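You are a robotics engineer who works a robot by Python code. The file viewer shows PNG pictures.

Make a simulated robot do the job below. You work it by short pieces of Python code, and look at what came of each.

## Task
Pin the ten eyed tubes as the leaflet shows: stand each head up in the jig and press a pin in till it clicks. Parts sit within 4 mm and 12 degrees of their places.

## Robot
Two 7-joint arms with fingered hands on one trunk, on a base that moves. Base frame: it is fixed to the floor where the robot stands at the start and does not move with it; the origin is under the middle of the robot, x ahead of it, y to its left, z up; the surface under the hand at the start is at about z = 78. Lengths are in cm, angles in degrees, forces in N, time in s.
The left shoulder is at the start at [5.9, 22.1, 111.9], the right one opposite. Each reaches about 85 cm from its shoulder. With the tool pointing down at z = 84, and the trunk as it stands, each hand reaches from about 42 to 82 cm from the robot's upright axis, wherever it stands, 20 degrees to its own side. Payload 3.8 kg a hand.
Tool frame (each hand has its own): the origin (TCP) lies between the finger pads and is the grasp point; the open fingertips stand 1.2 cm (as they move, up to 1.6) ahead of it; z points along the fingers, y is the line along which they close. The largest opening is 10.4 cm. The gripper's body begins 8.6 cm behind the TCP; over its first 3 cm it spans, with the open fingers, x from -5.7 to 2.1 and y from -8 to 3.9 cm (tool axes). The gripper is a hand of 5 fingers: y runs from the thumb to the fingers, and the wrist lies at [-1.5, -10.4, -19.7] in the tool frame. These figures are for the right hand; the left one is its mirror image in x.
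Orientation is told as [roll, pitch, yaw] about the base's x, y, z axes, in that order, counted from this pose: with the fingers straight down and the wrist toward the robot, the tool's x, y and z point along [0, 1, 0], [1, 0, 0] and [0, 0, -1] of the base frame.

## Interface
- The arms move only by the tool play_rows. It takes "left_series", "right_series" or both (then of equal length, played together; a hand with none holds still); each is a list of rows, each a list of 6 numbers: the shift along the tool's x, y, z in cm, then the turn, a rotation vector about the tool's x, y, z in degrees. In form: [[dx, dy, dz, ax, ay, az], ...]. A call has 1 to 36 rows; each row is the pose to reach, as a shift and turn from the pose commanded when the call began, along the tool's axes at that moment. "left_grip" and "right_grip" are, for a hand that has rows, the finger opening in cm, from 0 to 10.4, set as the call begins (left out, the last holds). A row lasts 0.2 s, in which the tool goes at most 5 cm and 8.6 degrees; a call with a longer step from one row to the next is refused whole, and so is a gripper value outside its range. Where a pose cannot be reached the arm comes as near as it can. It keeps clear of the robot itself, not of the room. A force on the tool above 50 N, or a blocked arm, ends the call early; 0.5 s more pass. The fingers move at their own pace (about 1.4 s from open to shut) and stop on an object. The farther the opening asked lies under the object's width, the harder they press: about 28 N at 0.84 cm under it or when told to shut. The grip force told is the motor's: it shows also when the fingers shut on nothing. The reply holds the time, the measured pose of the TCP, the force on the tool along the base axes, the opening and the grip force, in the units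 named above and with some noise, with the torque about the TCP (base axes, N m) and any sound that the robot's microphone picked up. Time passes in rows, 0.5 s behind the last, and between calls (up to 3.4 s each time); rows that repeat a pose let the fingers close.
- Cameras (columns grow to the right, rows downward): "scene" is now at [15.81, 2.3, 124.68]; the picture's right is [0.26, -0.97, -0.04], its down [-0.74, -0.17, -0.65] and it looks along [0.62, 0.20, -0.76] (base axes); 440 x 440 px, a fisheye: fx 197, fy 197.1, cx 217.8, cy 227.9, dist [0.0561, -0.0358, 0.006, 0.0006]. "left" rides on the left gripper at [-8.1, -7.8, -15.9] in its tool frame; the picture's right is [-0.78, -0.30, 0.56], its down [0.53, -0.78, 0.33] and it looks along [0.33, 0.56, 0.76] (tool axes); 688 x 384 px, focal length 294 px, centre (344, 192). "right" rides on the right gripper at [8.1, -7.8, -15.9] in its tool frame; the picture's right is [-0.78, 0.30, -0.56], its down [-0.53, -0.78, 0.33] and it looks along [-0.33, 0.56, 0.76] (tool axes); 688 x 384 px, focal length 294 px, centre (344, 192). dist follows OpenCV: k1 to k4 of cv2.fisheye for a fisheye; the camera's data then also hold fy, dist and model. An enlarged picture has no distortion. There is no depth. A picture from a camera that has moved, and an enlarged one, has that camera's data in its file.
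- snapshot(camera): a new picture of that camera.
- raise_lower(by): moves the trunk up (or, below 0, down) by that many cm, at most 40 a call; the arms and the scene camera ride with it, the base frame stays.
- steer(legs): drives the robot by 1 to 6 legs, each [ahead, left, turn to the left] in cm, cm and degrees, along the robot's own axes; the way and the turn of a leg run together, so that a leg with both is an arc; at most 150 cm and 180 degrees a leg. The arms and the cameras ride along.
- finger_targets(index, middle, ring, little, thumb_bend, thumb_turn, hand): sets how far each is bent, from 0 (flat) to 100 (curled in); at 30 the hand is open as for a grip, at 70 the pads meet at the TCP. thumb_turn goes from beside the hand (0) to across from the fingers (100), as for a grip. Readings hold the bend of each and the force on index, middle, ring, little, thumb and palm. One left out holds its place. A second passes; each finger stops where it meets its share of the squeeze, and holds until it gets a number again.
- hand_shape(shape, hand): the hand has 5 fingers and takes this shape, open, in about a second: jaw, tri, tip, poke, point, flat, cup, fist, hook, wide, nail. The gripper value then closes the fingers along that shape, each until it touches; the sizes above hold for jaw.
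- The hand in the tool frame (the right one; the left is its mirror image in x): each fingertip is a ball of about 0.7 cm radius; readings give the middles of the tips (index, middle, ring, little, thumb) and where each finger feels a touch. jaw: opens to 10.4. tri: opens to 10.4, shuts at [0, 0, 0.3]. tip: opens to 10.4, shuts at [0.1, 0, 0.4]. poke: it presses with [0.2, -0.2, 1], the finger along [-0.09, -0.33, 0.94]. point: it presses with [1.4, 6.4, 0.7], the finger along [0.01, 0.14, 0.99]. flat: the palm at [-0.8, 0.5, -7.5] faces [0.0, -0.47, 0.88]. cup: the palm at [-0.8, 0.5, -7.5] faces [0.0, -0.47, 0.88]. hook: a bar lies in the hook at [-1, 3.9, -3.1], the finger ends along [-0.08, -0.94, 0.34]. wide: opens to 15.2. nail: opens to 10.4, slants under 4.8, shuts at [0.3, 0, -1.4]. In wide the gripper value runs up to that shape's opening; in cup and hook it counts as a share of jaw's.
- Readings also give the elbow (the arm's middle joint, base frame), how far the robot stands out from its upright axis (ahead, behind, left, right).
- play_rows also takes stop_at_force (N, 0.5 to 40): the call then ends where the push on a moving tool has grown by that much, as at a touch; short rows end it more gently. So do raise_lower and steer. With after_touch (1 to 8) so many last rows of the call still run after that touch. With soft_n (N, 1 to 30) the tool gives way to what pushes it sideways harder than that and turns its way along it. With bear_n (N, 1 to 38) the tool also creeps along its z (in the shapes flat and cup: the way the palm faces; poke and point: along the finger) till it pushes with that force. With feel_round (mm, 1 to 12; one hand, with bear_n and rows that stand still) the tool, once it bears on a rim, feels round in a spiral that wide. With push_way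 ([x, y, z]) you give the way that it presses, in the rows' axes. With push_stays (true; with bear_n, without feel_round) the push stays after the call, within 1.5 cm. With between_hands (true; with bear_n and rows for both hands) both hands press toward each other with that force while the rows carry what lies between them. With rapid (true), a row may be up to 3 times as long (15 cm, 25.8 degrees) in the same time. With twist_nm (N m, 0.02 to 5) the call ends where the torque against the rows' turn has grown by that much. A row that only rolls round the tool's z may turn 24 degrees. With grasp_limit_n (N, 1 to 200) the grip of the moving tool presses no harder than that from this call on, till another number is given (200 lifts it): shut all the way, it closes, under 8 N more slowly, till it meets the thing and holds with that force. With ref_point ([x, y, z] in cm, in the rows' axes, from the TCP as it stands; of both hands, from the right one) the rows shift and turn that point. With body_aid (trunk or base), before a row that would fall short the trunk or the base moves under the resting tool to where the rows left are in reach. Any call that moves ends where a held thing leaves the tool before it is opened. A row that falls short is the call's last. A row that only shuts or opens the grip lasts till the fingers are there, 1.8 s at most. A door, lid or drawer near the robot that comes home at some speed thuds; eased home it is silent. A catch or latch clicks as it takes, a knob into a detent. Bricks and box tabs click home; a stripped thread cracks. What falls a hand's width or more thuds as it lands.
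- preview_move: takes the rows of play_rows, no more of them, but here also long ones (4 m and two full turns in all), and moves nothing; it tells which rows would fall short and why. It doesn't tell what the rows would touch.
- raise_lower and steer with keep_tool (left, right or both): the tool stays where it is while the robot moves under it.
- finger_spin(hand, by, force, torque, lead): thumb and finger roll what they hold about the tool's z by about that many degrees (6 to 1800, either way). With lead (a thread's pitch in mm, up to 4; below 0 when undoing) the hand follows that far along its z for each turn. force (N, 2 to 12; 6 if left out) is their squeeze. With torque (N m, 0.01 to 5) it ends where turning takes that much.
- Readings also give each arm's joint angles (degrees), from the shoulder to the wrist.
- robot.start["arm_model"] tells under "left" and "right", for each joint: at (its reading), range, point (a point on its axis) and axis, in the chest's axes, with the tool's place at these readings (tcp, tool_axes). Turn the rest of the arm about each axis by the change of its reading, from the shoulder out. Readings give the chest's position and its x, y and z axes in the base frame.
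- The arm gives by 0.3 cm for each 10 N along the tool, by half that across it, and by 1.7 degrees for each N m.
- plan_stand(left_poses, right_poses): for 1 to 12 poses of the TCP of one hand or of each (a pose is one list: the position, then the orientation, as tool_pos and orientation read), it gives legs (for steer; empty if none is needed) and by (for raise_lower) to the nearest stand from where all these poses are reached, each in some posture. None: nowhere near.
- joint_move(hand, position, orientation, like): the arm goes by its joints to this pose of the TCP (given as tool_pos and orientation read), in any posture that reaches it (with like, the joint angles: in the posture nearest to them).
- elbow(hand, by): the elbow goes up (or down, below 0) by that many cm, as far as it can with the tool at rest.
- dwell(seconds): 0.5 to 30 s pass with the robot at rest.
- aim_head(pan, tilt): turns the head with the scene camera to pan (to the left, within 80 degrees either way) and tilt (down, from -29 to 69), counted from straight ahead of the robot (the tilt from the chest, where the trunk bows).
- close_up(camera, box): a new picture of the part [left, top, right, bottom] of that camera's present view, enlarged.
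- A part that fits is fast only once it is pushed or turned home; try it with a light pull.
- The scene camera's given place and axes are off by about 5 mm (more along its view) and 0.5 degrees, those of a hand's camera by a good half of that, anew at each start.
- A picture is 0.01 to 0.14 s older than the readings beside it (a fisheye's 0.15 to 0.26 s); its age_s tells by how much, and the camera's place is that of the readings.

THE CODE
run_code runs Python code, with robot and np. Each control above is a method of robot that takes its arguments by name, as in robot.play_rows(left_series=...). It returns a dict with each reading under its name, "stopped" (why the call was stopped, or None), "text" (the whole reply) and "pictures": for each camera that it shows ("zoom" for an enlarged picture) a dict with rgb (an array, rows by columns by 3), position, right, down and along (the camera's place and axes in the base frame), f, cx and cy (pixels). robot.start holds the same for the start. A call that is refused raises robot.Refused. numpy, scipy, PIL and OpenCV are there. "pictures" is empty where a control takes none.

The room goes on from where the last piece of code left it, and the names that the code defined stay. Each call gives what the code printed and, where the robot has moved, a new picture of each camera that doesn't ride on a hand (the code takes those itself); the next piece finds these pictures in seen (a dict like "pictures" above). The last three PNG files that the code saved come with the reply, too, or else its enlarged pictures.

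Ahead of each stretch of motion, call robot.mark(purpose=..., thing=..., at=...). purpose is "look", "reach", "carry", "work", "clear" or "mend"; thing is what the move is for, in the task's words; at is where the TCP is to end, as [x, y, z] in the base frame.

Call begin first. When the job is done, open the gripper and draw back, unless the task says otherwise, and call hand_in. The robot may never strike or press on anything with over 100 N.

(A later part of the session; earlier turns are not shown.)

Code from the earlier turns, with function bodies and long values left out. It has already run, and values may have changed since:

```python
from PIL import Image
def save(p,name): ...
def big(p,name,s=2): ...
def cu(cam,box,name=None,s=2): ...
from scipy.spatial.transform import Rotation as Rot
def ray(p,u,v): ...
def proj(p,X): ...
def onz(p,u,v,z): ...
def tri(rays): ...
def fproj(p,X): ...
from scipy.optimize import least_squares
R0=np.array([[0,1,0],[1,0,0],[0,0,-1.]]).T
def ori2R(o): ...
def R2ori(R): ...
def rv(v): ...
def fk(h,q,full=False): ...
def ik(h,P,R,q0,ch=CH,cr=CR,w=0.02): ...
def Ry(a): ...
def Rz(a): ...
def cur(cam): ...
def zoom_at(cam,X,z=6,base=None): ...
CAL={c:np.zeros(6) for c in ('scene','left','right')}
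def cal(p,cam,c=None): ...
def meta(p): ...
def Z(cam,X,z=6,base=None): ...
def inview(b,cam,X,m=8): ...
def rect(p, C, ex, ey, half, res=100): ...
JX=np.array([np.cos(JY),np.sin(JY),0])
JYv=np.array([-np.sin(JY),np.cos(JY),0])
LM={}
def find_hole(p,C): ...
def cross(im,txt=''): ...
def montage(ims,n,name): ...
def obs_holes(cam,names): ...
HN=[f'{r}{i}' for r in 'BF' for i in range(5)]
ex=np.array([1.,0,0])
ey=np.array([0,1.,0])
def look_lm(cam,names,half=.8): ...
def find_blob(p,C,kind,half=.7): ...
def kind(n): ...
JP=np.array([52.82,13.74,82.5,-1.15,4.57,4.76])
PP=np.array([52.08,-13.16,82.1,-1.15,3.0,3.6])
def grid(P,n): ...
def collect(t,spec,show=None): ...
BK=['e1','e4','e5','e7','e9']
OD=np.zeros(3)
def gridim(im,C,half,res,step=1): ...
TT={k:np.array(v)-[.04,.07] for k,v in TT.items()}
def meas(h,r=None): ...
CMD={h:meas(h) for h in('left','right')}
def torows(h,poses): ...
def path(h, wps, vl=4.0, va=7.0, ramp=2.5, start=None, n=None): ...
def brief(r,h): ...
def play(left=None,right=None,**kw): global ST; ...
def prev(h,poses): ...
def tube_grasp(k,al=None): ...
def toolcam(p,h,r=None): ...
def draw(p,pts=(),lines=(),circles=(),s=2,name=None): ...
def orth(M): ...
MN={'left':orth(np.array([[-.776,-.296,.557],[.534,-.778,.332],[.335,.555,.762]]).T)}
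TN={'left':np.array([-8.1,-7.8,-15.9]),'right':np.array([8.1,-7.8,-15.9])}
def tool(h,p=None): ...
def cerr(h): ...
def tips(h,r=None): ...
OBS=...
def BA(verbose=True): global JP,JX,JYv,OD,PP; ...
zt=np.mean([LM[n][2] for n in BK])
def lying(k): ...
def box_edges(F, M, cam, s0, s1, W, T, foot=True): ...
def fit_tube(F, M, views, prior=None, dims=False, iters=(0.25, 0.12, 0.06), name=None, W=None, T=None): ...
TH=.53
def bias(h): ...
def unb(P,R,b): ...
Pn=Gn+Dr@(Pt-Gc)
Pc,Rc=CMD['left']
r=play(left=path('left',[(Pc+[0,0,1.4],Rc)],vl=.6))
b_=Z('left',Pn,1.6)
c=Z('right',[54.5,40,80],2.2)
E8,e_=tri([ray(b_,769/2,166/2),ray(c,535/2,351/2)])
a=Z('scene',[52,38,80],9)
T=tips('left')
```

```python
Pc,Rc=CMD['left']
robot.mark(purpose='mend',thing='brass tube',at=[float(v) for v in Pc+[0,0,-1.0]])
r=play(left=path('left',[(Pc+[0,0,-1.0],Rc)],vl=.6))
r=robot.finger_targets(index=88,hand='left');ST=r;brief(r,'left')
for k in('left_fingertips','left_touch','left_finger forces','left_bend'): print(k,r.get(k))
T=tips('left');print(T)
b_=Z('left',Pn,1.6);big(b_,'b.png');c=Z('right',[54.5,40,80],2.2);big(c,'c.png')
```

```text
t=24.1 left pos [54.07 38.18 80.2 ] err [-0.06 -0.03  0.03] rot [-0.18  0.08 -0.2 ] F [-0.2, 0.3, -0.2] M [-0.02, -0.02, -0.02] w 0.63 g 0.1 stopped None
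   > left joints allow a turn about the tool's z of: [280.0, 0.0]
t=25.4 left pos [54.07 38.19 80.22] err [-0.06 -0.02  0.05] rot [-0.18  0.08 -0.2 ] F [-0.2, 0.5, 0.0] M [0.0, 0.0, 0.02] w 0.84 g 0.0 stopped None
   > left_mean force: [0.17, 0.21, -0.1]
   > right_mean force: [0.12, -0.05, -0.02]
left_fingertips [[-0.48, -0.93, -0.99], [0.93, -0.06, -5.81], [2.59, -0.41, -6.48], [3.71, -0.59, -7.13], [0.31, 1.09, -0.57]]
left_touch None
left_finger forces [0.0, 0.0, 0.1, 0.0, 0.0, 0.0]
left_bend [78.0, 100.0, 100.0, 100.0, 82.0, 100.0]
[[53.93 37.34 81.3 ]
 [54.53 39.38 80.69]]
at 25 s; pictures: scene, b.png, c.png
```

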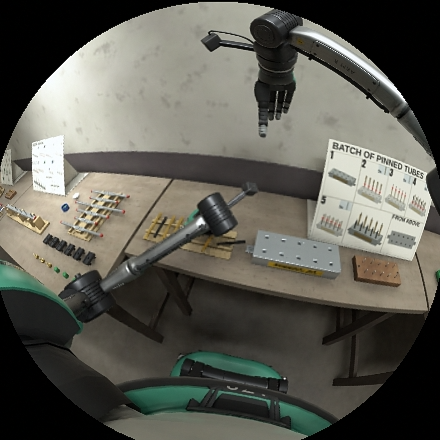

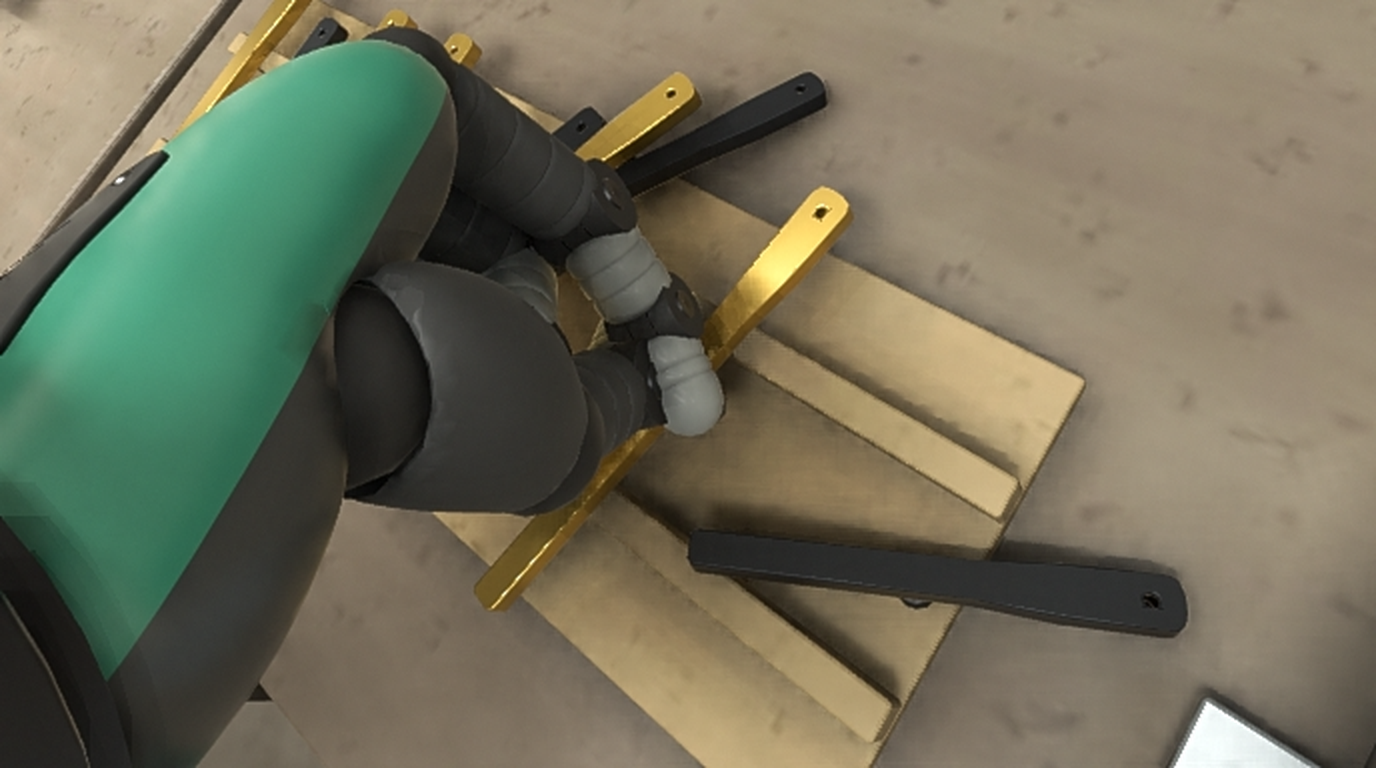

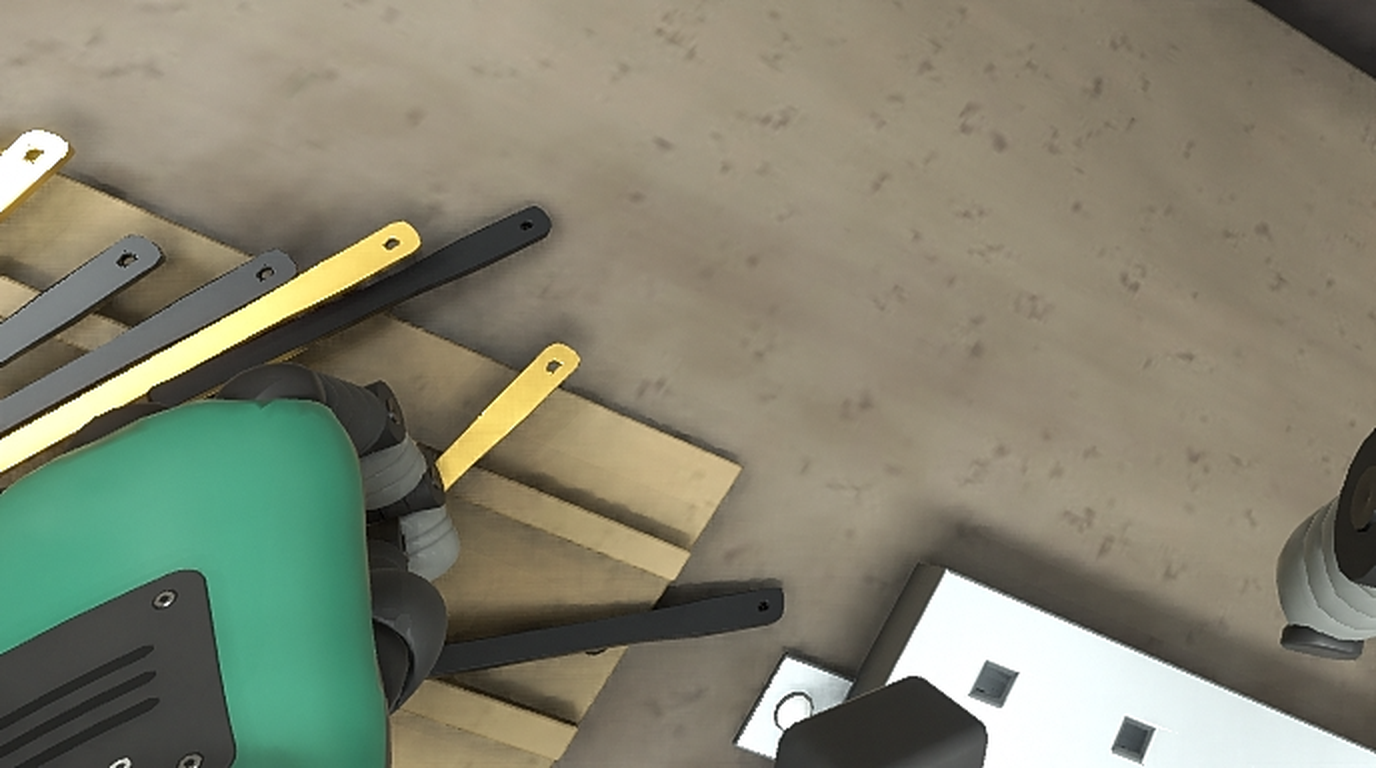

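```python
Pc,Rc=CMD['left']
robot.mark(purpose='mend',thing='brass tube',at=[float(v) for v in Pc+[0,0,6]])
r=play(left=path('left',[(Pc+[0,0,2],Rc),(Pc+[0.5,0,6],Rz(-25)@Rc)],vl=1.8))
c=Z('right',[54.5,40,80],2.2)
print(onz(c,553/2,367/2,zt));big(c,'c.png');big(cal(cur('left'),'left'),'b.png')
```

```text
t=27.5 left pos [54.44 38.31 86.26] err [-0.19  0.1   0.09] rot [ 0.18  0.21 -0.  ] F [0.3, -0.5, -0.2] M [0.0, 0.01, -0.03] w 1.05 g 0.0 stopped None
   > left joints allow a turn about the tool's z of: [250.0, -20.0]
[58.58 37.39 80.37]
at 28 s; pictures: scene, c.png, b.png
```

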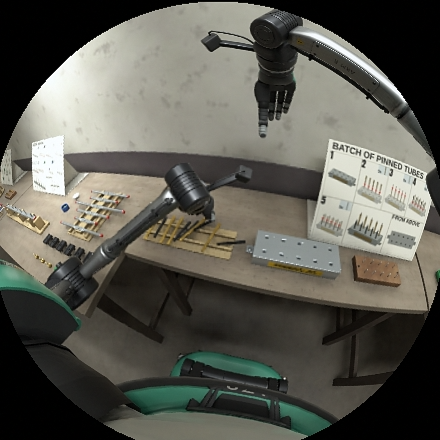

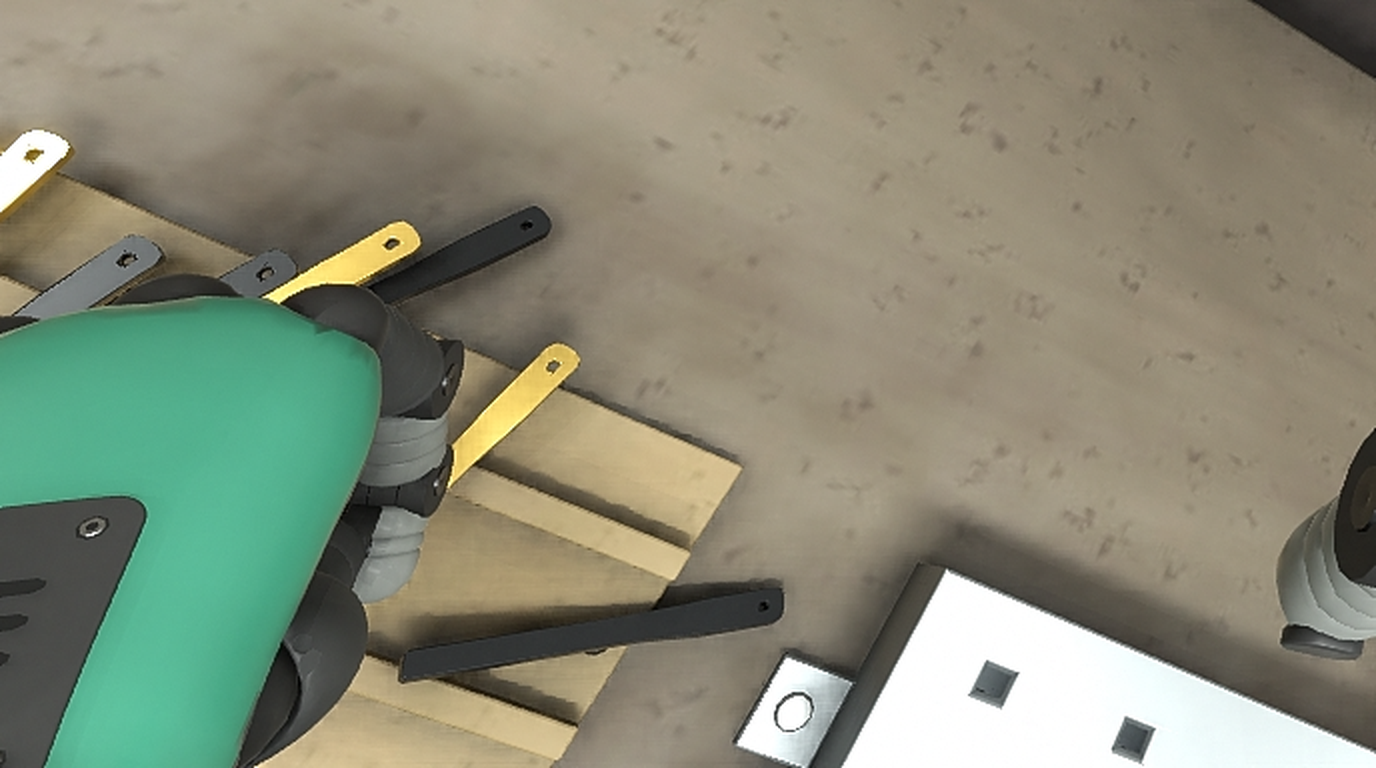

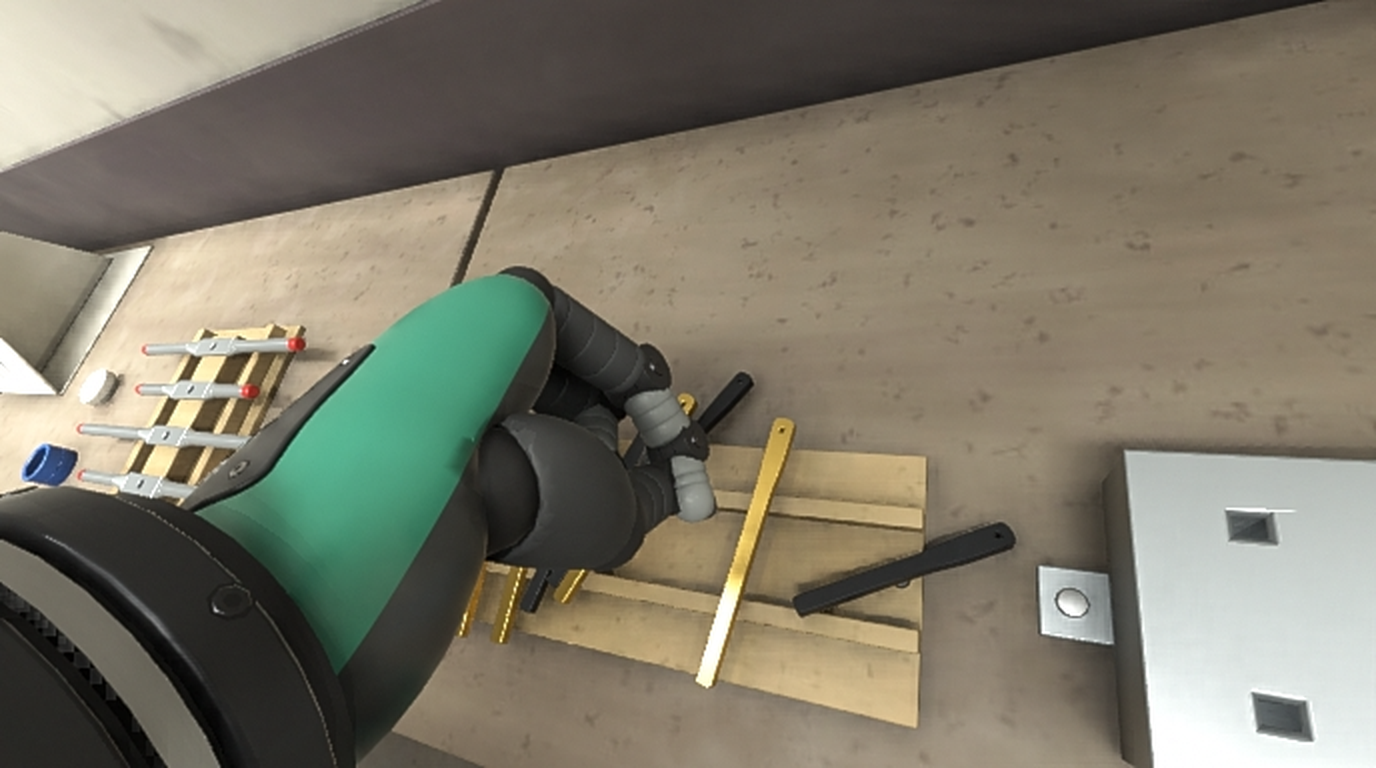

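```python
new=collect(3,{'left':['B0','F0']});OBS+=new
e=BA()
b_=cal(cur('left'),'left')
zt=np.mean([LM[n][2] for n in BK]);print('zt',zt)
TT[8]=np.array([onz(b_,783/2,429/2,zt)[:2],onz(b_,705/2,684/2,zt)[:2]]);print(TT[8])
F,M=lying(8)
F2,M2,w,t,info=fit_tube(F,M,[(Z('left',F+3.5*M[:,0],3),.2,7,True),(Z('scene',F+3*M[:,0],9),.2,4.5,True)],iters=(.15,.08,.05),name='a.png',prior=lambda F_,M_:np.r_[(F_-F)/.3,np.degrees(Rot.from_matrix(M.T@M_).as_rotvec())/[.1,.1,2]])
print(F,F2,M2[:,0],info)
robot.mark(purpose='mend',thing='brass tube',at=[float(v) for v in CMD['left'][0]])
r=robot.hand_shape(shape='tri',hand='left');ST=r;brief(r,'left');print(r['left_fingertips'],r['left_bend'])
```

```text
l B0 [-0.03 -0.2 ]; l F0 [-0.03 -0.21]; 
scene [ 0.06  0.18 -0.31 -0.05 -0.21 -0.33] +- [0.11 0.18 0.13 0.18 0.12 0.11]
left [-0.11  0.22 -0.37  0.02  0.21  0.1 ] +- [0.04 0.05 0.08 0.1  0.09 0.09]
right [ 0.13 -0.07 -0.07 -0.04  0.05  0.08] +- [0.13 0.15 0.13 0.19 0.17 0.14]
jig [52.76 13.71 82.18 -1.26  4.6   4.79] +- [0.06 0.07 0.07 0.11 0.01 0.01]
pins [ 52.12 -13.34  81.93  -1.31   3.01   3.62] +- [0.1  0.14 0.1  0.15 0.01 0.02]
odo [-0.02 -0.04  0.05]
('left', 0) rms 0.011 14 [-0.04 -0.01  0.02  0.03 -0.08  0.03]
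('left', 1) rms 0.007 5 [ 0.01 -0.01 -0.01  0.01  0.04 -0.01]
('left', 2) rms 0.018 14 [ 0.01  0.   -0.02 -0.01  0.01  0.  ]
('left', 3) rms 0.012 2 [-0.02 -0.01  0.02  0.01 -0.03  0.  ]
('right', 0) rms 0.009 13 [-0.01  0.03  0.07  0.02  0.04 -0.05]
('right', 1) rms 0.038 6 [ 0.   -0.   -0.01 -0.   -0.    0.01]
('scene', 0) rms 0.016 28 [-0.01 -0.   -0.06 -0.03  0.02 -0.02]
('scene', 1) rms 0.031 30 [ 0.    0.    0.01  0.   -0.01 -0.  ]
fixed [[-0.    0.03 -0.02]
 [ 0.01  0.   -0.  ]
 [-0.    0.14  0.03]
 [-0.    0.06  0.01]]
zt 80.30610062468304
[[58.61 37.27]
 [48.21 39.23]]
[48.21 39.23 80.04] [48.17 39.33 79.99] [ 0.98 -0.19  0.  ] dx [-0.06  0.1  -0.05  0.   -0.01 -0.13 -0.03 -0.  ] sd [0.01 0.01 0.02 0.1  0.1  0.08] inl 0.91 n 110
t=28.4 left pos [54.45 38.29 86.24] err [-0.18  0.08  0.07] rot [0.23 0.13 0.1 ] F [-0.8, 1.0, 0.5] M [-0.04, 0.01, 0.02] w 9.45 g 0.0 stopped None
[[-0.86, 5.72, 0.37], [0.95, 5.1, 0.52], [2.5, -0.67, -5.7], [3.64, -0.71, -6.25], [0.24, -5.4, 0.33]] [31.0, 36.0, 96.0, 97.0, 33.0, 100.0]
at 29 s; pictures: scene, a.png
```

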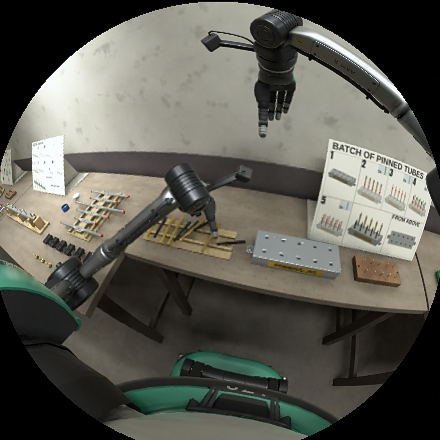

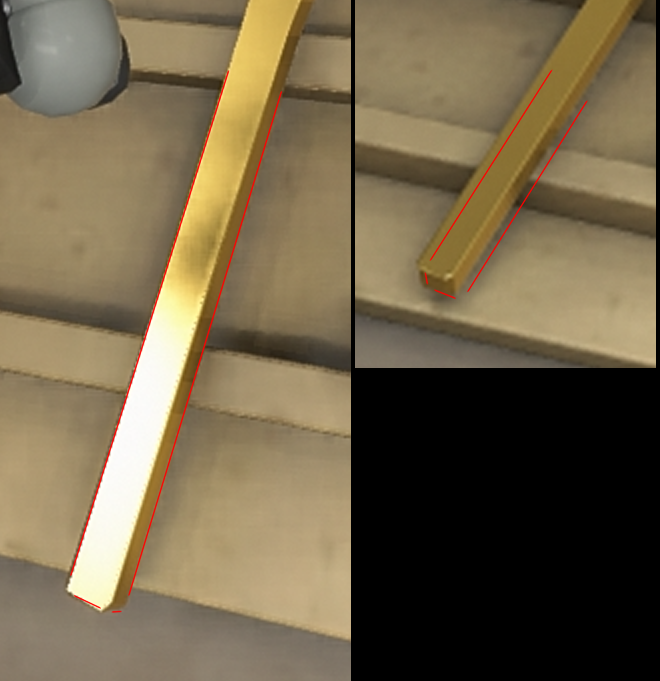

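```python
n1=collect(4,{'scene':HN+['e1','s2']});n2=collect(4,{'right':['B0','B1']})
print(cur('scene')['position'],cur('scene')['along'],cur('right')['position'],ST['robot x, y, heading'],ST['chest position'])
print([ (o['lm'],(onz(cal(o['raw'],'scene'),*o['uv'],LM[o['lm']][2])-LM[o['lm']])[:2]) for o in OBS if o['cam']=='scene' and o['t']==1 and o['lm'] in HN])
print([ (o['lm'],(onz(cal(o['raw'],'right'),*o['uv'],LM[o['lm']][2])-LM[o['lm']])[:2]) for o in OBS if o['cam']=='right' and o['t']==1 and o['lm'] in HN])
cerr('left');print(toolcam(cur('left'),'left')[0],toolcam(cur('right'),'right')[0])
```

```text
s B0 [ 0.   -0.02]; s B1 [ 0.01 -0.01]; s B2 [0.06 0.01]; s B3 [ 0.   -0.01]; s B4 [0.02 0.01]; s F0 [-0.01 -0.01]; s F1 [-0.01 -0.01]; s F2 [0.01 0.01]; s F3 [0.03 0.01]; s F4 [0.04 0.02]; s e1 [-0.    0.01]; s s2 [-0.01 -0.  ]; 
r B0 [ 0.05 -0.1 ]; 
[ 20.85  25.69 124.69] [ 0.62  0.2  -0.76] [ 56.08  35.32 125.78] [4.82, 23.08, 0.0] [7.19, 23.49, 112.66]
[('B0', array([ 0.02, -0.  ])), ('B1', array([ 0.01, -0.01])), ('B2', array([ 0.02, -0.02])), ('B3', array([0.02, 0.  ])), ('B4', array([-0.01, -0.  ])), ('F0', array([-0., -0.])), ('F1', array([-0.01, -0.01])), ('F2', array([-0.01, -0.  ])), ('F3', array([0.02, 0.01])), ('F4', array([ 0.01, -0.  ]))]
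[('B0', array([0.  , 0.03]))]
left rest [54.49 38.14 86.24] err [-0.14 -0.07  0.07] rot [0.12 0.17 0.06]
[ -8.22  -7.82 -15.9 ] [  8.02  -7.8  -16.08]
at 29 s; pictures: 359_zoom.png, 360_zoom.png, 362_zoom.png
```

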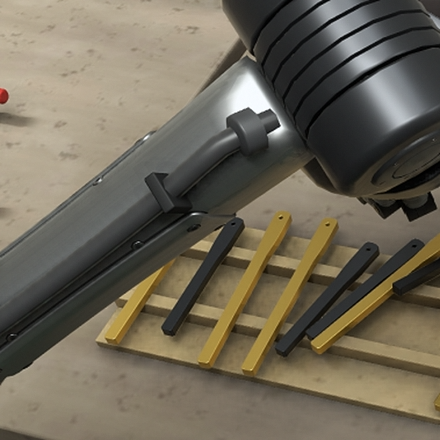

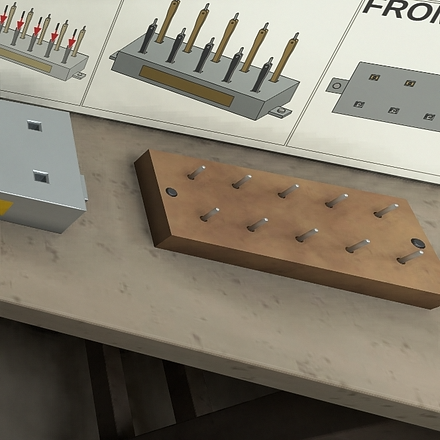

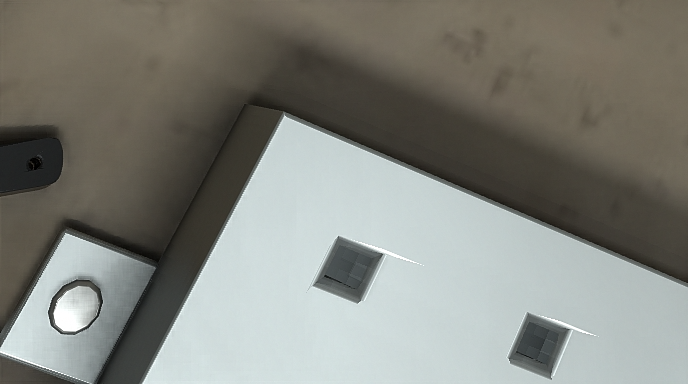

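```python
o1=[o for o in OBS if o['cam']=='right' and o['t']==1 and o['lm']=='B0'][0];o2=n2[0]
with np.printoptions(precision=4):
    for o in(o1,o2):
        r=o['raw'];print((o['uv']-[r['cx'],r['cy']])/r['f'],r['position'],r['along'],r['right'],o['wd'])
print(ST['right_tool_pos'],ST['right_orientation'],ST['right_joint angles'])
for h in('left','right'):
    ch=np.array(ST['chest position']);cr=np.array(ST['chest axes']).T
    p,R_=fk(h,ST[h+'_joint angles']);print(h,ch+cr@p,ST[h+'_tool_pos'],tool(h)[0])
```

```text
[-0.401   0.5868] [ 56.07  35.33 125.59] [ 0.5544 -0.3341 -0.7622] [ 0.296  -0.7768  0.5559] [np.float64(1.0100000000000002), np.float64(1.18)]
[-0.4008  0.5871] [ 56.08  35.32 125.78] [ 0.5555 -0.3341 -0.7615] [ 0.2968 -0.7757  0.5569] [np.float64(1.02), np.float64(1.2)]
[63.89, 27.29, 109.71] [-0.1, 0.0, 0.1] [109.4, 11.2, -72.5, 77.6, -118.8, 94.6, -119.0]
left [54.57 38.31 86.24] [54.45, 38.29, 86.24] [54.49 38.14 86.24]
right [ 63.96  27.41 109.83] [63.89, 27.29, 109.71] [ 63.9   27.23 109.88]
at 29 s; pictures: none, as the robot has not moved
```

```python
_cur=lambda cam: robot.snapshot(camera=cam)['pictures'][cam]
def est(h,p=None):
    p=p or _cur(h)
    Pa,Ra=tool(h,p);Pb,Rb=meas(h);Pc,Rc=CMD[h]
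    wc=.25 if np.linalg.norm(Pc-Pb)<.35 else 0
    P=(.3*Pa+.45*Pb+wc*Pc)/(.75+wc)
    R=Rot.from_matrix([Ra,Rb]).mean().as_matrix()
    return P,R
def fixpose(p,h):
    if h=='scene': return p
    P,R=est(h,p);q=dict(p);q['position']=P+R@TN[h];q['right'],q['down'],q['along']=(R@MN[h]).T
    return q
def cur(cam): return fixpose(_cur(cam),cam)
def Z(cam,X,z=6,base=None):
    b=base or cur(cam)
    p=fixpose(zoom_at(cam,X,z,cal(b,cam)),cam)
    q=cal(p,cam);q['raw']=meta(p);q['cam']=cam
    return q
def full(cam): return cal(cur(cam),cam)
import inspect
VS=np.array([.08,.08,.08,.07,.07,.07])
for o in OBS:
    if o['lm']=='X' and o['cam']=='scene': o['sig']=.12
def BA(verbose=True):
    global JP,PP,JX,JYv,OD
    free=sorted({o['lm'] for o in OBS if o['lm'][0] not in 'BFpX'})
    views=sorted({(o['cam'],o['t']) for o in OBS});vi={v:i for i,v in enumerate(views)}
    VSs=np.array([VS*(.4 if v[0]=='scene' else 1)*(1.5 if v[1]==0 else 1) for v in views])
    cams=('scene','left','right');nf=len(free)
    x0=np.r_[np.concatenate([CAL[c] for c in cams]),JP,PP,np.concatenate([LM[n] for n in free]),np.zeros(6*len(views)),OD]
    Ms=np.array([orth(np.stack([o['raw'][k] for k in('right','down','along')],1).astype(float)) for o in OBS])
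    pos=np.array([o['raw']['position'] for o in OBS])
    xy=np.array([(o['uv']-np.array([o['raw']['cx'],o['raw']['cy']]))/o['raw']['f'] for o in OBS])
    dirs=np.c_[xy,np.ones(len(xy))];dirs/=np.linalg.norm(dirs,axis=1)[:,None]
    ci=np.array([cams.index(o['cam']) for o in OBS]);vv=np.array([vi[o['cam'],o['t']] for o in OBS])
    t0=np.array([o['t']==0 for o in OBS]);own=np.array([0. if o.get('own') else 1. for o in OBS])[:,None]
    fx=np.array([o['lm']=='X' for o in OBS]);FX=np.array([o['fix'] for o in OBS if o['lm']=='X'])
    sig=np.array([o.get('sig',.035 if o['cam']=='scene' else .025) for o in OBS])
    names=sorted({o['lm'] for o in OBS});li=np.array([names.index(o['lm']) for o in OBS])
    def unpack(x):
        L={}
        for n in names:
            L[n]=np.zeros(3) if n=='X' else grid(x[18:24],n) if n[0] in'BF' else grid(x[24:30],n) if n[0]=='p' else x[30+3*free.index(n):33+3*free.index(n)]
        return L
    def res(x,raw=False):
        L=unpack(x);X=np.array([L[n] for n in names])[li];X[fx]=FX
        V=x[30+3*nf:-3].reshape(-1,6)
        X[t0]=X[t0]@Rz(x[-1]).T+np.r_[x[-3:-1],0]
        c=x[:18].reshape(3,6)[ci]+V[vv]*own
        d=np.einsum('nij,nj->ni',Ms@Rot.from_rotvec(np.radians(c[:,3:])).as_matrix(),dirs)
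        o=pos+np.einsum('nij,nj->ni',Ms,c[:,:3])
        w=X-o;e=w-d*(w*d).sum(1)[:,None]
        if raw: return e
        pr=np.r_[x[:6]/[.4,.4,.6,.4,.4,.4],x[6:12]/[.25,.25,.35,.3,.3,.3],x[12:18]/[.25,.25,.35,.3,.3,.3],(V/VSs).ravel(),(x[30:30+3*nf]-x0[30:30+3*nf])/2,(x[18:30]-x0[18:30])/2,x[-3:]/[.3,.3,.2],(x[[22,23,28,29]]-[4.6,4.8,3,3.6])/.01]
        return np.r_[(e/sig[:,None]).ravel(),pr]
    s=least_squares(res,x0,loss='soft_l1',f_scale=2.5);x=s.x
    for k,c in enumerate(cams): CAL[c]=x[6*k:6*k+6].copy()
    JP=x[18:24].copy();PP=x[24:30].copy();OD=x[-3:].copy()
    LM.update(unpack(x))
    for r in 'BF':
        for i in range(5): LM[f'{r}{i}']=grid(JP,f'{r}{i}');LM[f'p{r.lower()}{i}']=grid(PP,f'p{r.lower()}{i}')
    a=np.radians(JP[3]);JX=np.array([np.cos(a),np.sin(a),0]);JYv=np.array([-np.sin(a),np.cos(a),0])
    e=res(x,True)
    if verbose:
        sd=np.sqrt(np.diag(np.linalg.inv(s.jac.T@s.jac)))
        for k,c in enumerate(cams): print(c,CAL[c],'+-',sd[6*k:6*k+6])
        print('jig',JP,'+-',sd[18:24]);print('pins',PP,'+-',sd[24:30]);print('odo',OD)
        V=x[30+3*nf:-3].reshape(-1,6)
        for v in views: print(v,'rms %.3f'%np.sqrt((e[vv==vi[v]]**2).sum(1).mean()),(vv==vi[v]).sum(),V[vi[v]])
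        print('fixed',e[fx])
    return e
OBS+=n2
e=BA()
zt=np.mean([LM[n][2] for n in BK]);print('zt',zt)
F,M=lying(8)
F2,M2,w,t,info=fit_tube(F,M,[(Z('left',F+3.5*M[:,0],3),.2,4.5,True),(Z('scene',F+3*M[:,0],9),.2,4.5,True)],iters=(.2,.1,.05),name='a.png',prior=lambda F_,M_:np.r_[(F_-F)/[.3,.3,.05],np.degrees(Rot.from_matrix(M.T@M_).as_rotvec())/[.1,.1,2]])
print(F,F2,M2[:,0],info)
C=[55,43,zt]
p=Z('scene',C,4);im=rect(p,C,ex,ey,(9,16),45)[0];Image.fromarray(gridim(im,C,(9,16),45)).save('b.png')
```

```text
scene [ 0.13  0.19 -0.26 -0.06 -0.3  -0.38] +- [0.12 0.17 0.12 0.17 0.11 0.12]
left [-0.08  0.19 -0.37 -0.07  0.14  0.09] +- [0.05 0.06 0.11 0.11 0.1  0.12]
right [ 0.07 -0.05 -0.04  0.    0.01  0.06] +- [0.13 0.15 0.15 0.2  0.17 0.15]
jig [52.79 13.73 82.15 -1.2   4.6   4.79] +- [0.09 0.06 0.11 0.14 0.01 0.01]
pins [ 52.17 -13.28  81.89  -1.25   3.     3.6 ] +- [0.14 0.09 0.12 0.17 0.01 0.01]
odo [-0.04 -0.02  0.04]
('left', 0) rms 0.010 14 [-0.05 -0.02  0.04  0.04 -0.03  0.03]
('left', 1) rms 0.008 5 [ 0.04 -0.02 -0.03  0.01  0.03 -0.01]
('left', 2) rms 0.015 14 [ 0.02  0.01 -0.05 -0.03  0.01 -0.  ]
('left', 3) rms 0.006 2 [-0.06 -0.01  0.05  0.01 -0.02  0.  ]
('right', 0) rms 0.009 13 [ 0.02  0.03  0.1   0.02  0.03 -0.03]
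('right', 1) rms 0.038 6 [ 0.04 -0.02 -0.03 -0.    0.01  0.  ]
('right', 4) rms 0.004 1 [-0.04  0.   -0.02 -0.01 -0.02  0.01]
('scene', 0) rms 0.016 28 [-0.01  0.   -0.01 -0.01  0.01 -0.01]
('scene', 1) rms 0.031 30 [ 0.   -0.    0.01  0.   -0.    0.  ]
fixed [[-0.    0.02 -0.01]
 [ 0.01 -0.    0.  ]
 [ 0.02  0.13  0.04]
 [ 0.02  0.05  0.03]]
zt 80.26864931451416
[48.21 39.23 80.  ] [48.19 39.33 80.37] [ 0.98 -0.2   0.  ] dx [-0.03  0.09  0.36  0.01 -0.01 -0.69 -0.   -0.  ] sd [0.01 0.01 0.02 0.1  0.1  0.14] inl 0.82 n 77
at 29 s; pictures: a.png, b.png
```

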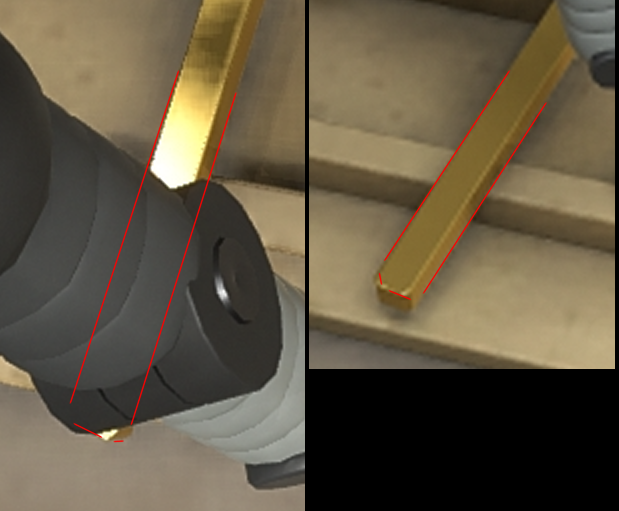

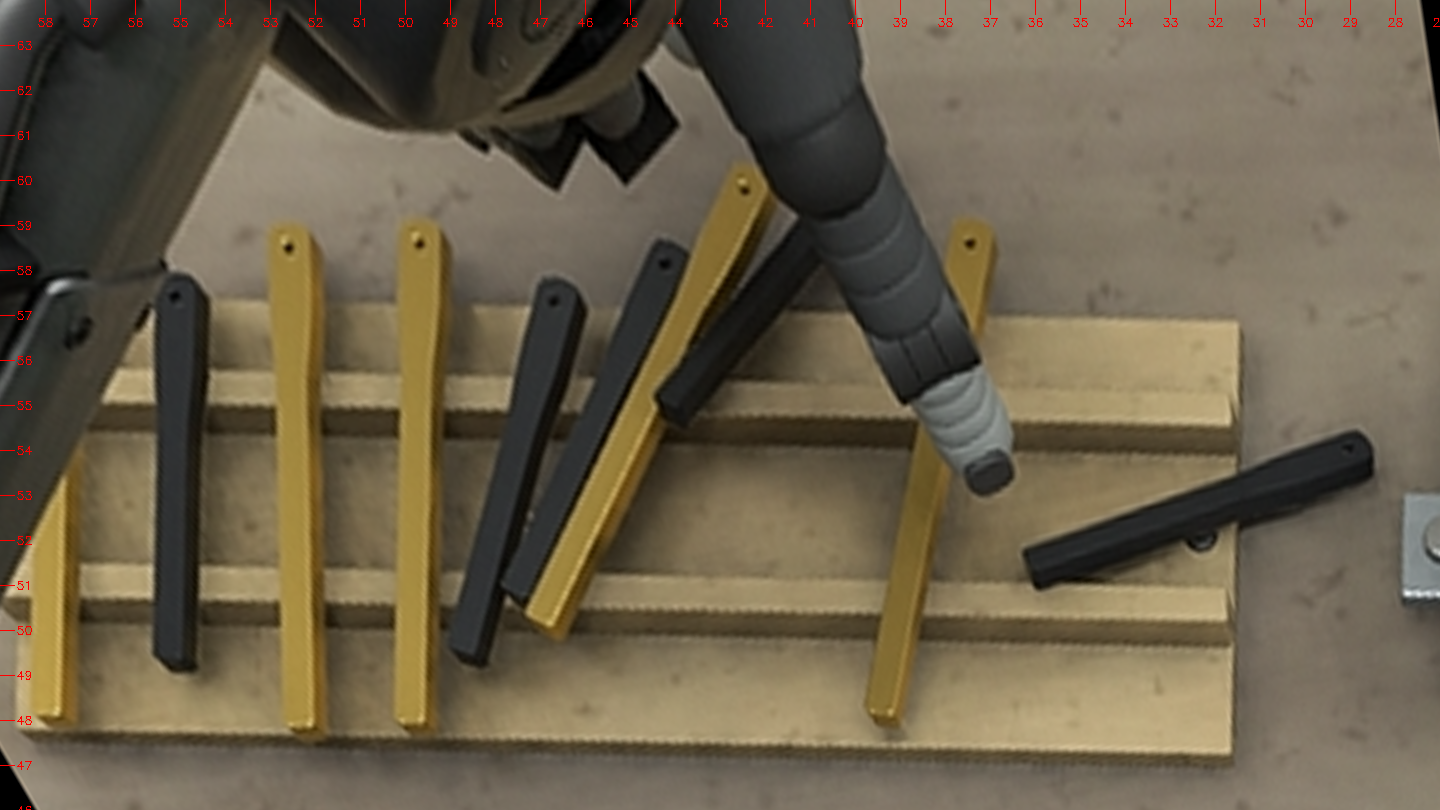

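```python
TT[8]=np.array([[58.6,37.42],[48.2,39.36]])
ch=np.array(ST['chest position']);cr=np.array(ST['chest axes']).T
for al in (3,6):
    q=np.array([60,30,-45,70,90,-100,-50.]);s=''
    for nm,P,pit in (('t0',[58,57.7,80.4],al),('t8',[58,37.4,80.4],al),('mid',[54,30,95],al-45),('B0',[54.8,22.9,94],al-90),('B0',[54.8,22.9,89],al-90),('B4',[54.6,4.5,94],al-90),('B4',[54.6,4.5,89],al-90),('F4',[49.8,4.6,84],al-90),('F0',[50.2,23,84],al-90),('F0',[50.2,23,88.5],al-90)):
        R=Ry(pit)@Rz(-91)@R0
        q,e,mar,el=ik('left',P,R,q,ch,cr)
        print(al,nm,q.round(0),round(e,2),round(mar),el.round(0))
def housing(h,P,R,L=4.3):
    M=R@MN[h];c=P+R@TN[h]+M@CAL[h][:3]
    V=np.array([c+M@[a,b,d] for a in(-L,L) for b in(-1.3,1.3) for d in(0,-2.6)])
    return V,[(V[i],V[j]) for i in range(8) for j in range(i) if bin(i^j).count('1')==1]
P,R=est('left');V,ln=housing('left',P,R)
draw(Z('scene',V.mean(0),7),lines=ln,name='a.png')
draw(Z('right',V.mean(0),1.3),lines=ln,name='b.png')
C=[43,15,78.0];p=Z('scene',C,4);im=rect(p,C,ex,ey,(7,16),45)[0];Image.fromarray(gridim(im,C,(7,16),45)).save('c.png')
```

```text
3 t0 [ 70.  55. -62.  64. 111. -86. -88.] 0.0 29 [ 28.  68. 104.]
3 t8 [ 68.  42. -63.  81. 101. -74. -62.] 0.0 41 [ 32.  63. 101.]
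3 mid [ 69.  58. -60. 131.  61. -53. -34.] 0.0 13 [ 27.  69. 104.]
3 B0 [ 25.  36. -49. 131. -16. -34. -39.] 0.0 13 [19. 61. 89.]
3 B0 [ 20.  36. -50. 125. -28. -27. -32.] 0.0 19 [18. 61. 88.]
3 B4 [ 51.   8. -77. 107. -30. -52. -21.] 0.0 31 [31. 47. 90.]
3 B4 [ 44.   8. -77. 102. -40. -46. -16.] 0.0 31 [28. 47. 88.]
3 F4 [ 32.   8. -77. 101. -54. -43. -13.] 0.0 31 [23. 47. 85.]
3 F0 [ 11.  37. -53. 125. -52. -24. -15.] 0.0 19 [13. 61. 87.]
3 F0 [ 14.  39. -52. 132. -38. -29. -27.] 0.0 12 [15. 62. 88.]
6 t0 [ 72.  53. -65.  60. 112. -88. -88.] 0.0 27 [ 29.  67. 104.]
6 t8 [ 70.  41. -65.  77. 103. -76. -62.] 0.0 39 [ 32.  63. 101.]
6 mid [ 71.  57. -61. 129.  65. -54. -34.] 0.0 15 [ 28.  69. 105.]
6 B0 [ 27.  36. -49. 132. -11. -37. -41.] 0.0 12 [20. 61. 89.]
6 B0 [ 22.  36. -50. 127. -21. -30. -35.] 0.0 17 [18. 61. 88.]
6 B4 [ 52.   8. -77. 108. -26. -54. -21.] 0.0 31 [31. 47. 91.]
6 B4 [ 46.   8. -77. 103. -34. -48. -18.] 0.0 31 [29. 47. 89.]
6 F4 [ 33.   8. -77. 102. -48. -45. -16.] 0.0 31 [23. 47. 85.]
6 F0 [ 12.  38. -53. 126. -43. -26. -20.] 0.0 18 [14. 62. 88.]
6 F0 [ 15.  39. -52. 133. -30. -31. -31.] 0.0 11 [15. 62. 88.]
at 29 s; pictures: a.png, b.png, c.png
```

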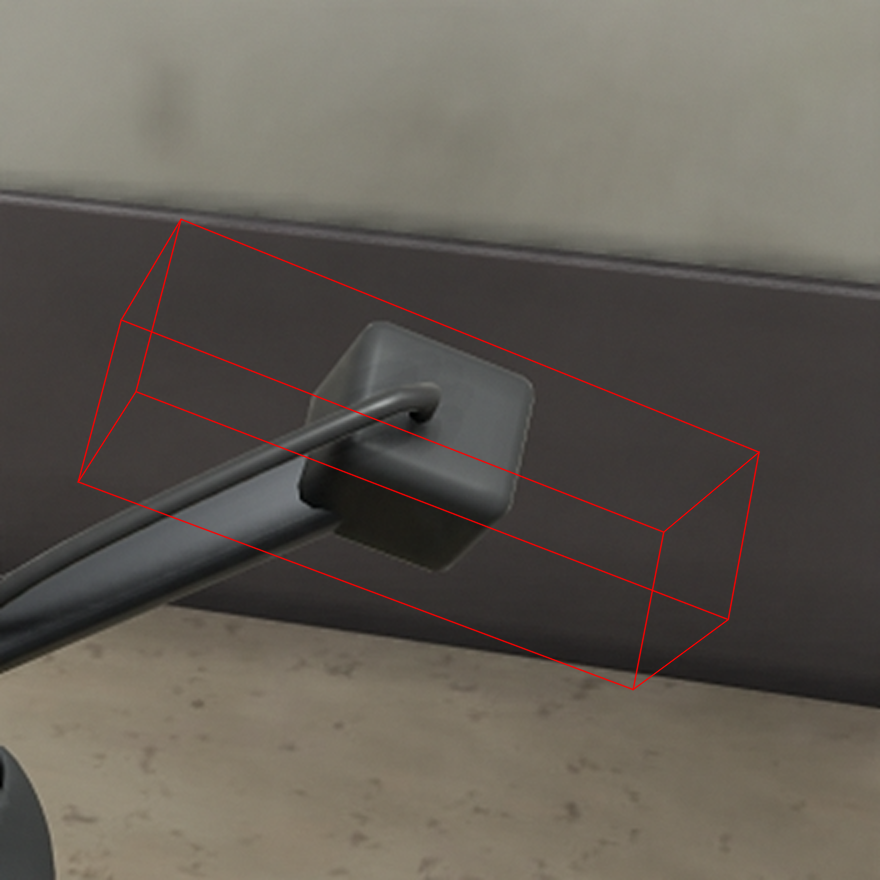

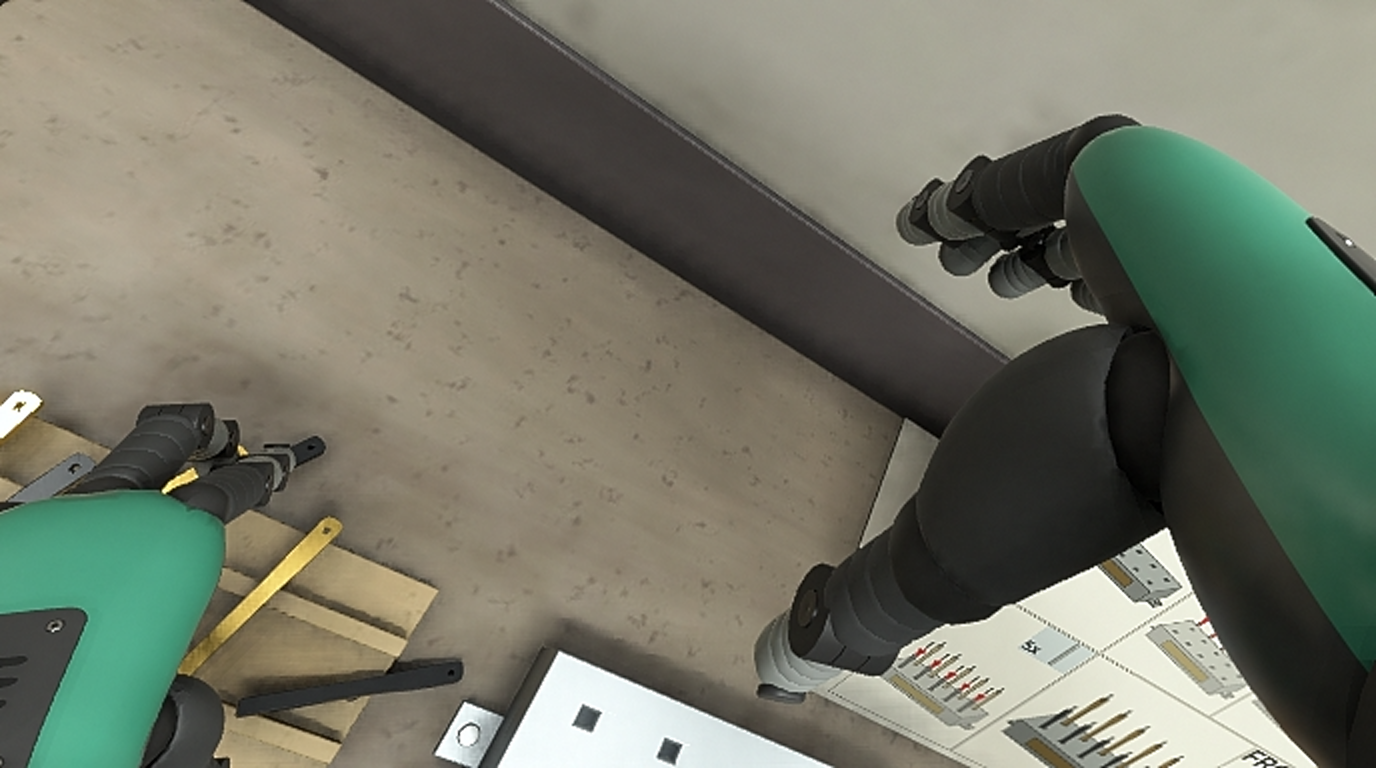

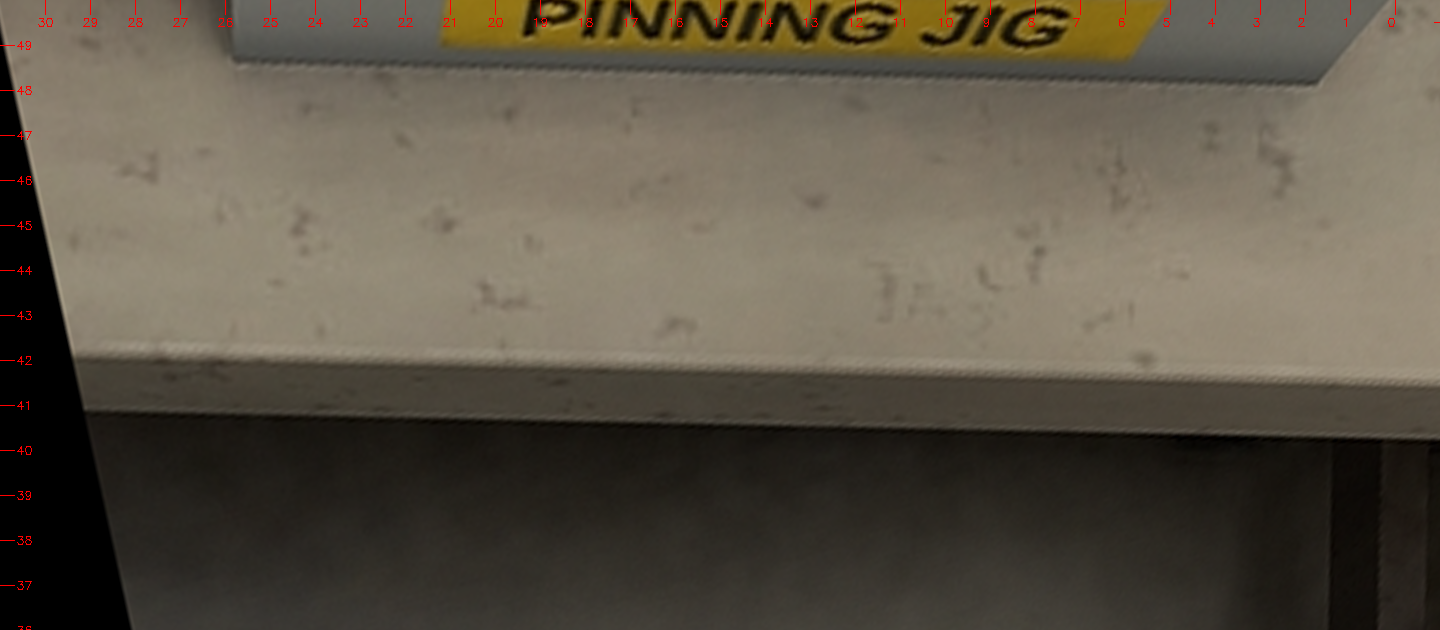

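```python
AL=2.;PINCH=np.array([.05,0,.4])
def tube_grasp(k,s,al=None):
    al=AL if al is None else al
    e,f=TT[k];u=(e-f)/np.linalg.norm(e-f);psi=np.degrees(np.arctan2(u[1],u[0]))
    G=np.r_[f+u*s,zt-TH/2]
    R=Rz(psi)@Ry(al)@Rz(-90)@R0
    return G-R@PINCH,R
def bias(h):
    P,R=est(h);return P-CMD[h][0],R@CMD[h][1].T
def fl(v): return [float(x) for x in v]
P,R=tube_grasp(8,9.7);print(P,R2ori(R))
pa=path('left',[(P+[0,0,2.8],R)],va=8.3);prev('left',pa)
robot.mark(purpose='reach',thing='brass tube',at=fl(P))
r=play(left=pa,left_grip=1.6);cerr('left')
print(r['left_fingertips'],r['left_bend'],r['left_joint angles'])
def tips(h,r=None,idx=(0,4)):
    r=r or ST;P,R=est(h);T=np.array(r[h+'_fingertips']);return P+T[list(idx)]@R.T
T=tips('left',idx=(0,1,4));print(T)
draw(Z('left',T.mean(0),3),circles=[(t,.7) for t in T],name='b.png')
draw(Z('scene',T.mean(0),8),circles=[(t,.7) for t in T],name='a.png');
```

```text
[57.7  37.59 80.41] [  -2.      0.   -100.57]
19 every row is in reach
left fingertips at the last pose, as now bent (base frame): [[55.9, 32.3, 82.8], [57.5, 31.9, 82.7], [60.4, 37.8, 88.7], [61.6, 37.7, 89.3], [58.7, 43.4, 83.0]]
t=32.9 left pos [57.72 37.65 83.22] err [0.02 0.06 0.01] rot [ 0.08 -0.12 -0.03] F [0.7, -0.6, -0.1] M [-0.03, 0.0, -0.03] w 1.5 g 0.1 stopped None
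   > left joints allow a turn about the tool's z of: [110.0, -220.0]
left rest [57.73 37.66 83.26] err [0.03 0.07 0.05] rot [-0.03 -0.12 -0.05]
[[-0.84, 1.53, 0.38], [0.9, 1.49, 0.45], [2.53, -0.7, -5.54], [3.69, -0.87, -6.15], [0.0, -1.48, 0.29]] [64.0, 64.0, 95.0, 96.0, 65.0, 100.0] [60.1, 34.1, -42.5, 79.3, 89.3, -91.9, -68.0]
[[56.61 36.32 82.9 ]
 [58.33 36.03 82.78]
 [58.   39.12 82.97]]
at 33 s; pictures: scene, b.png, a.png
```

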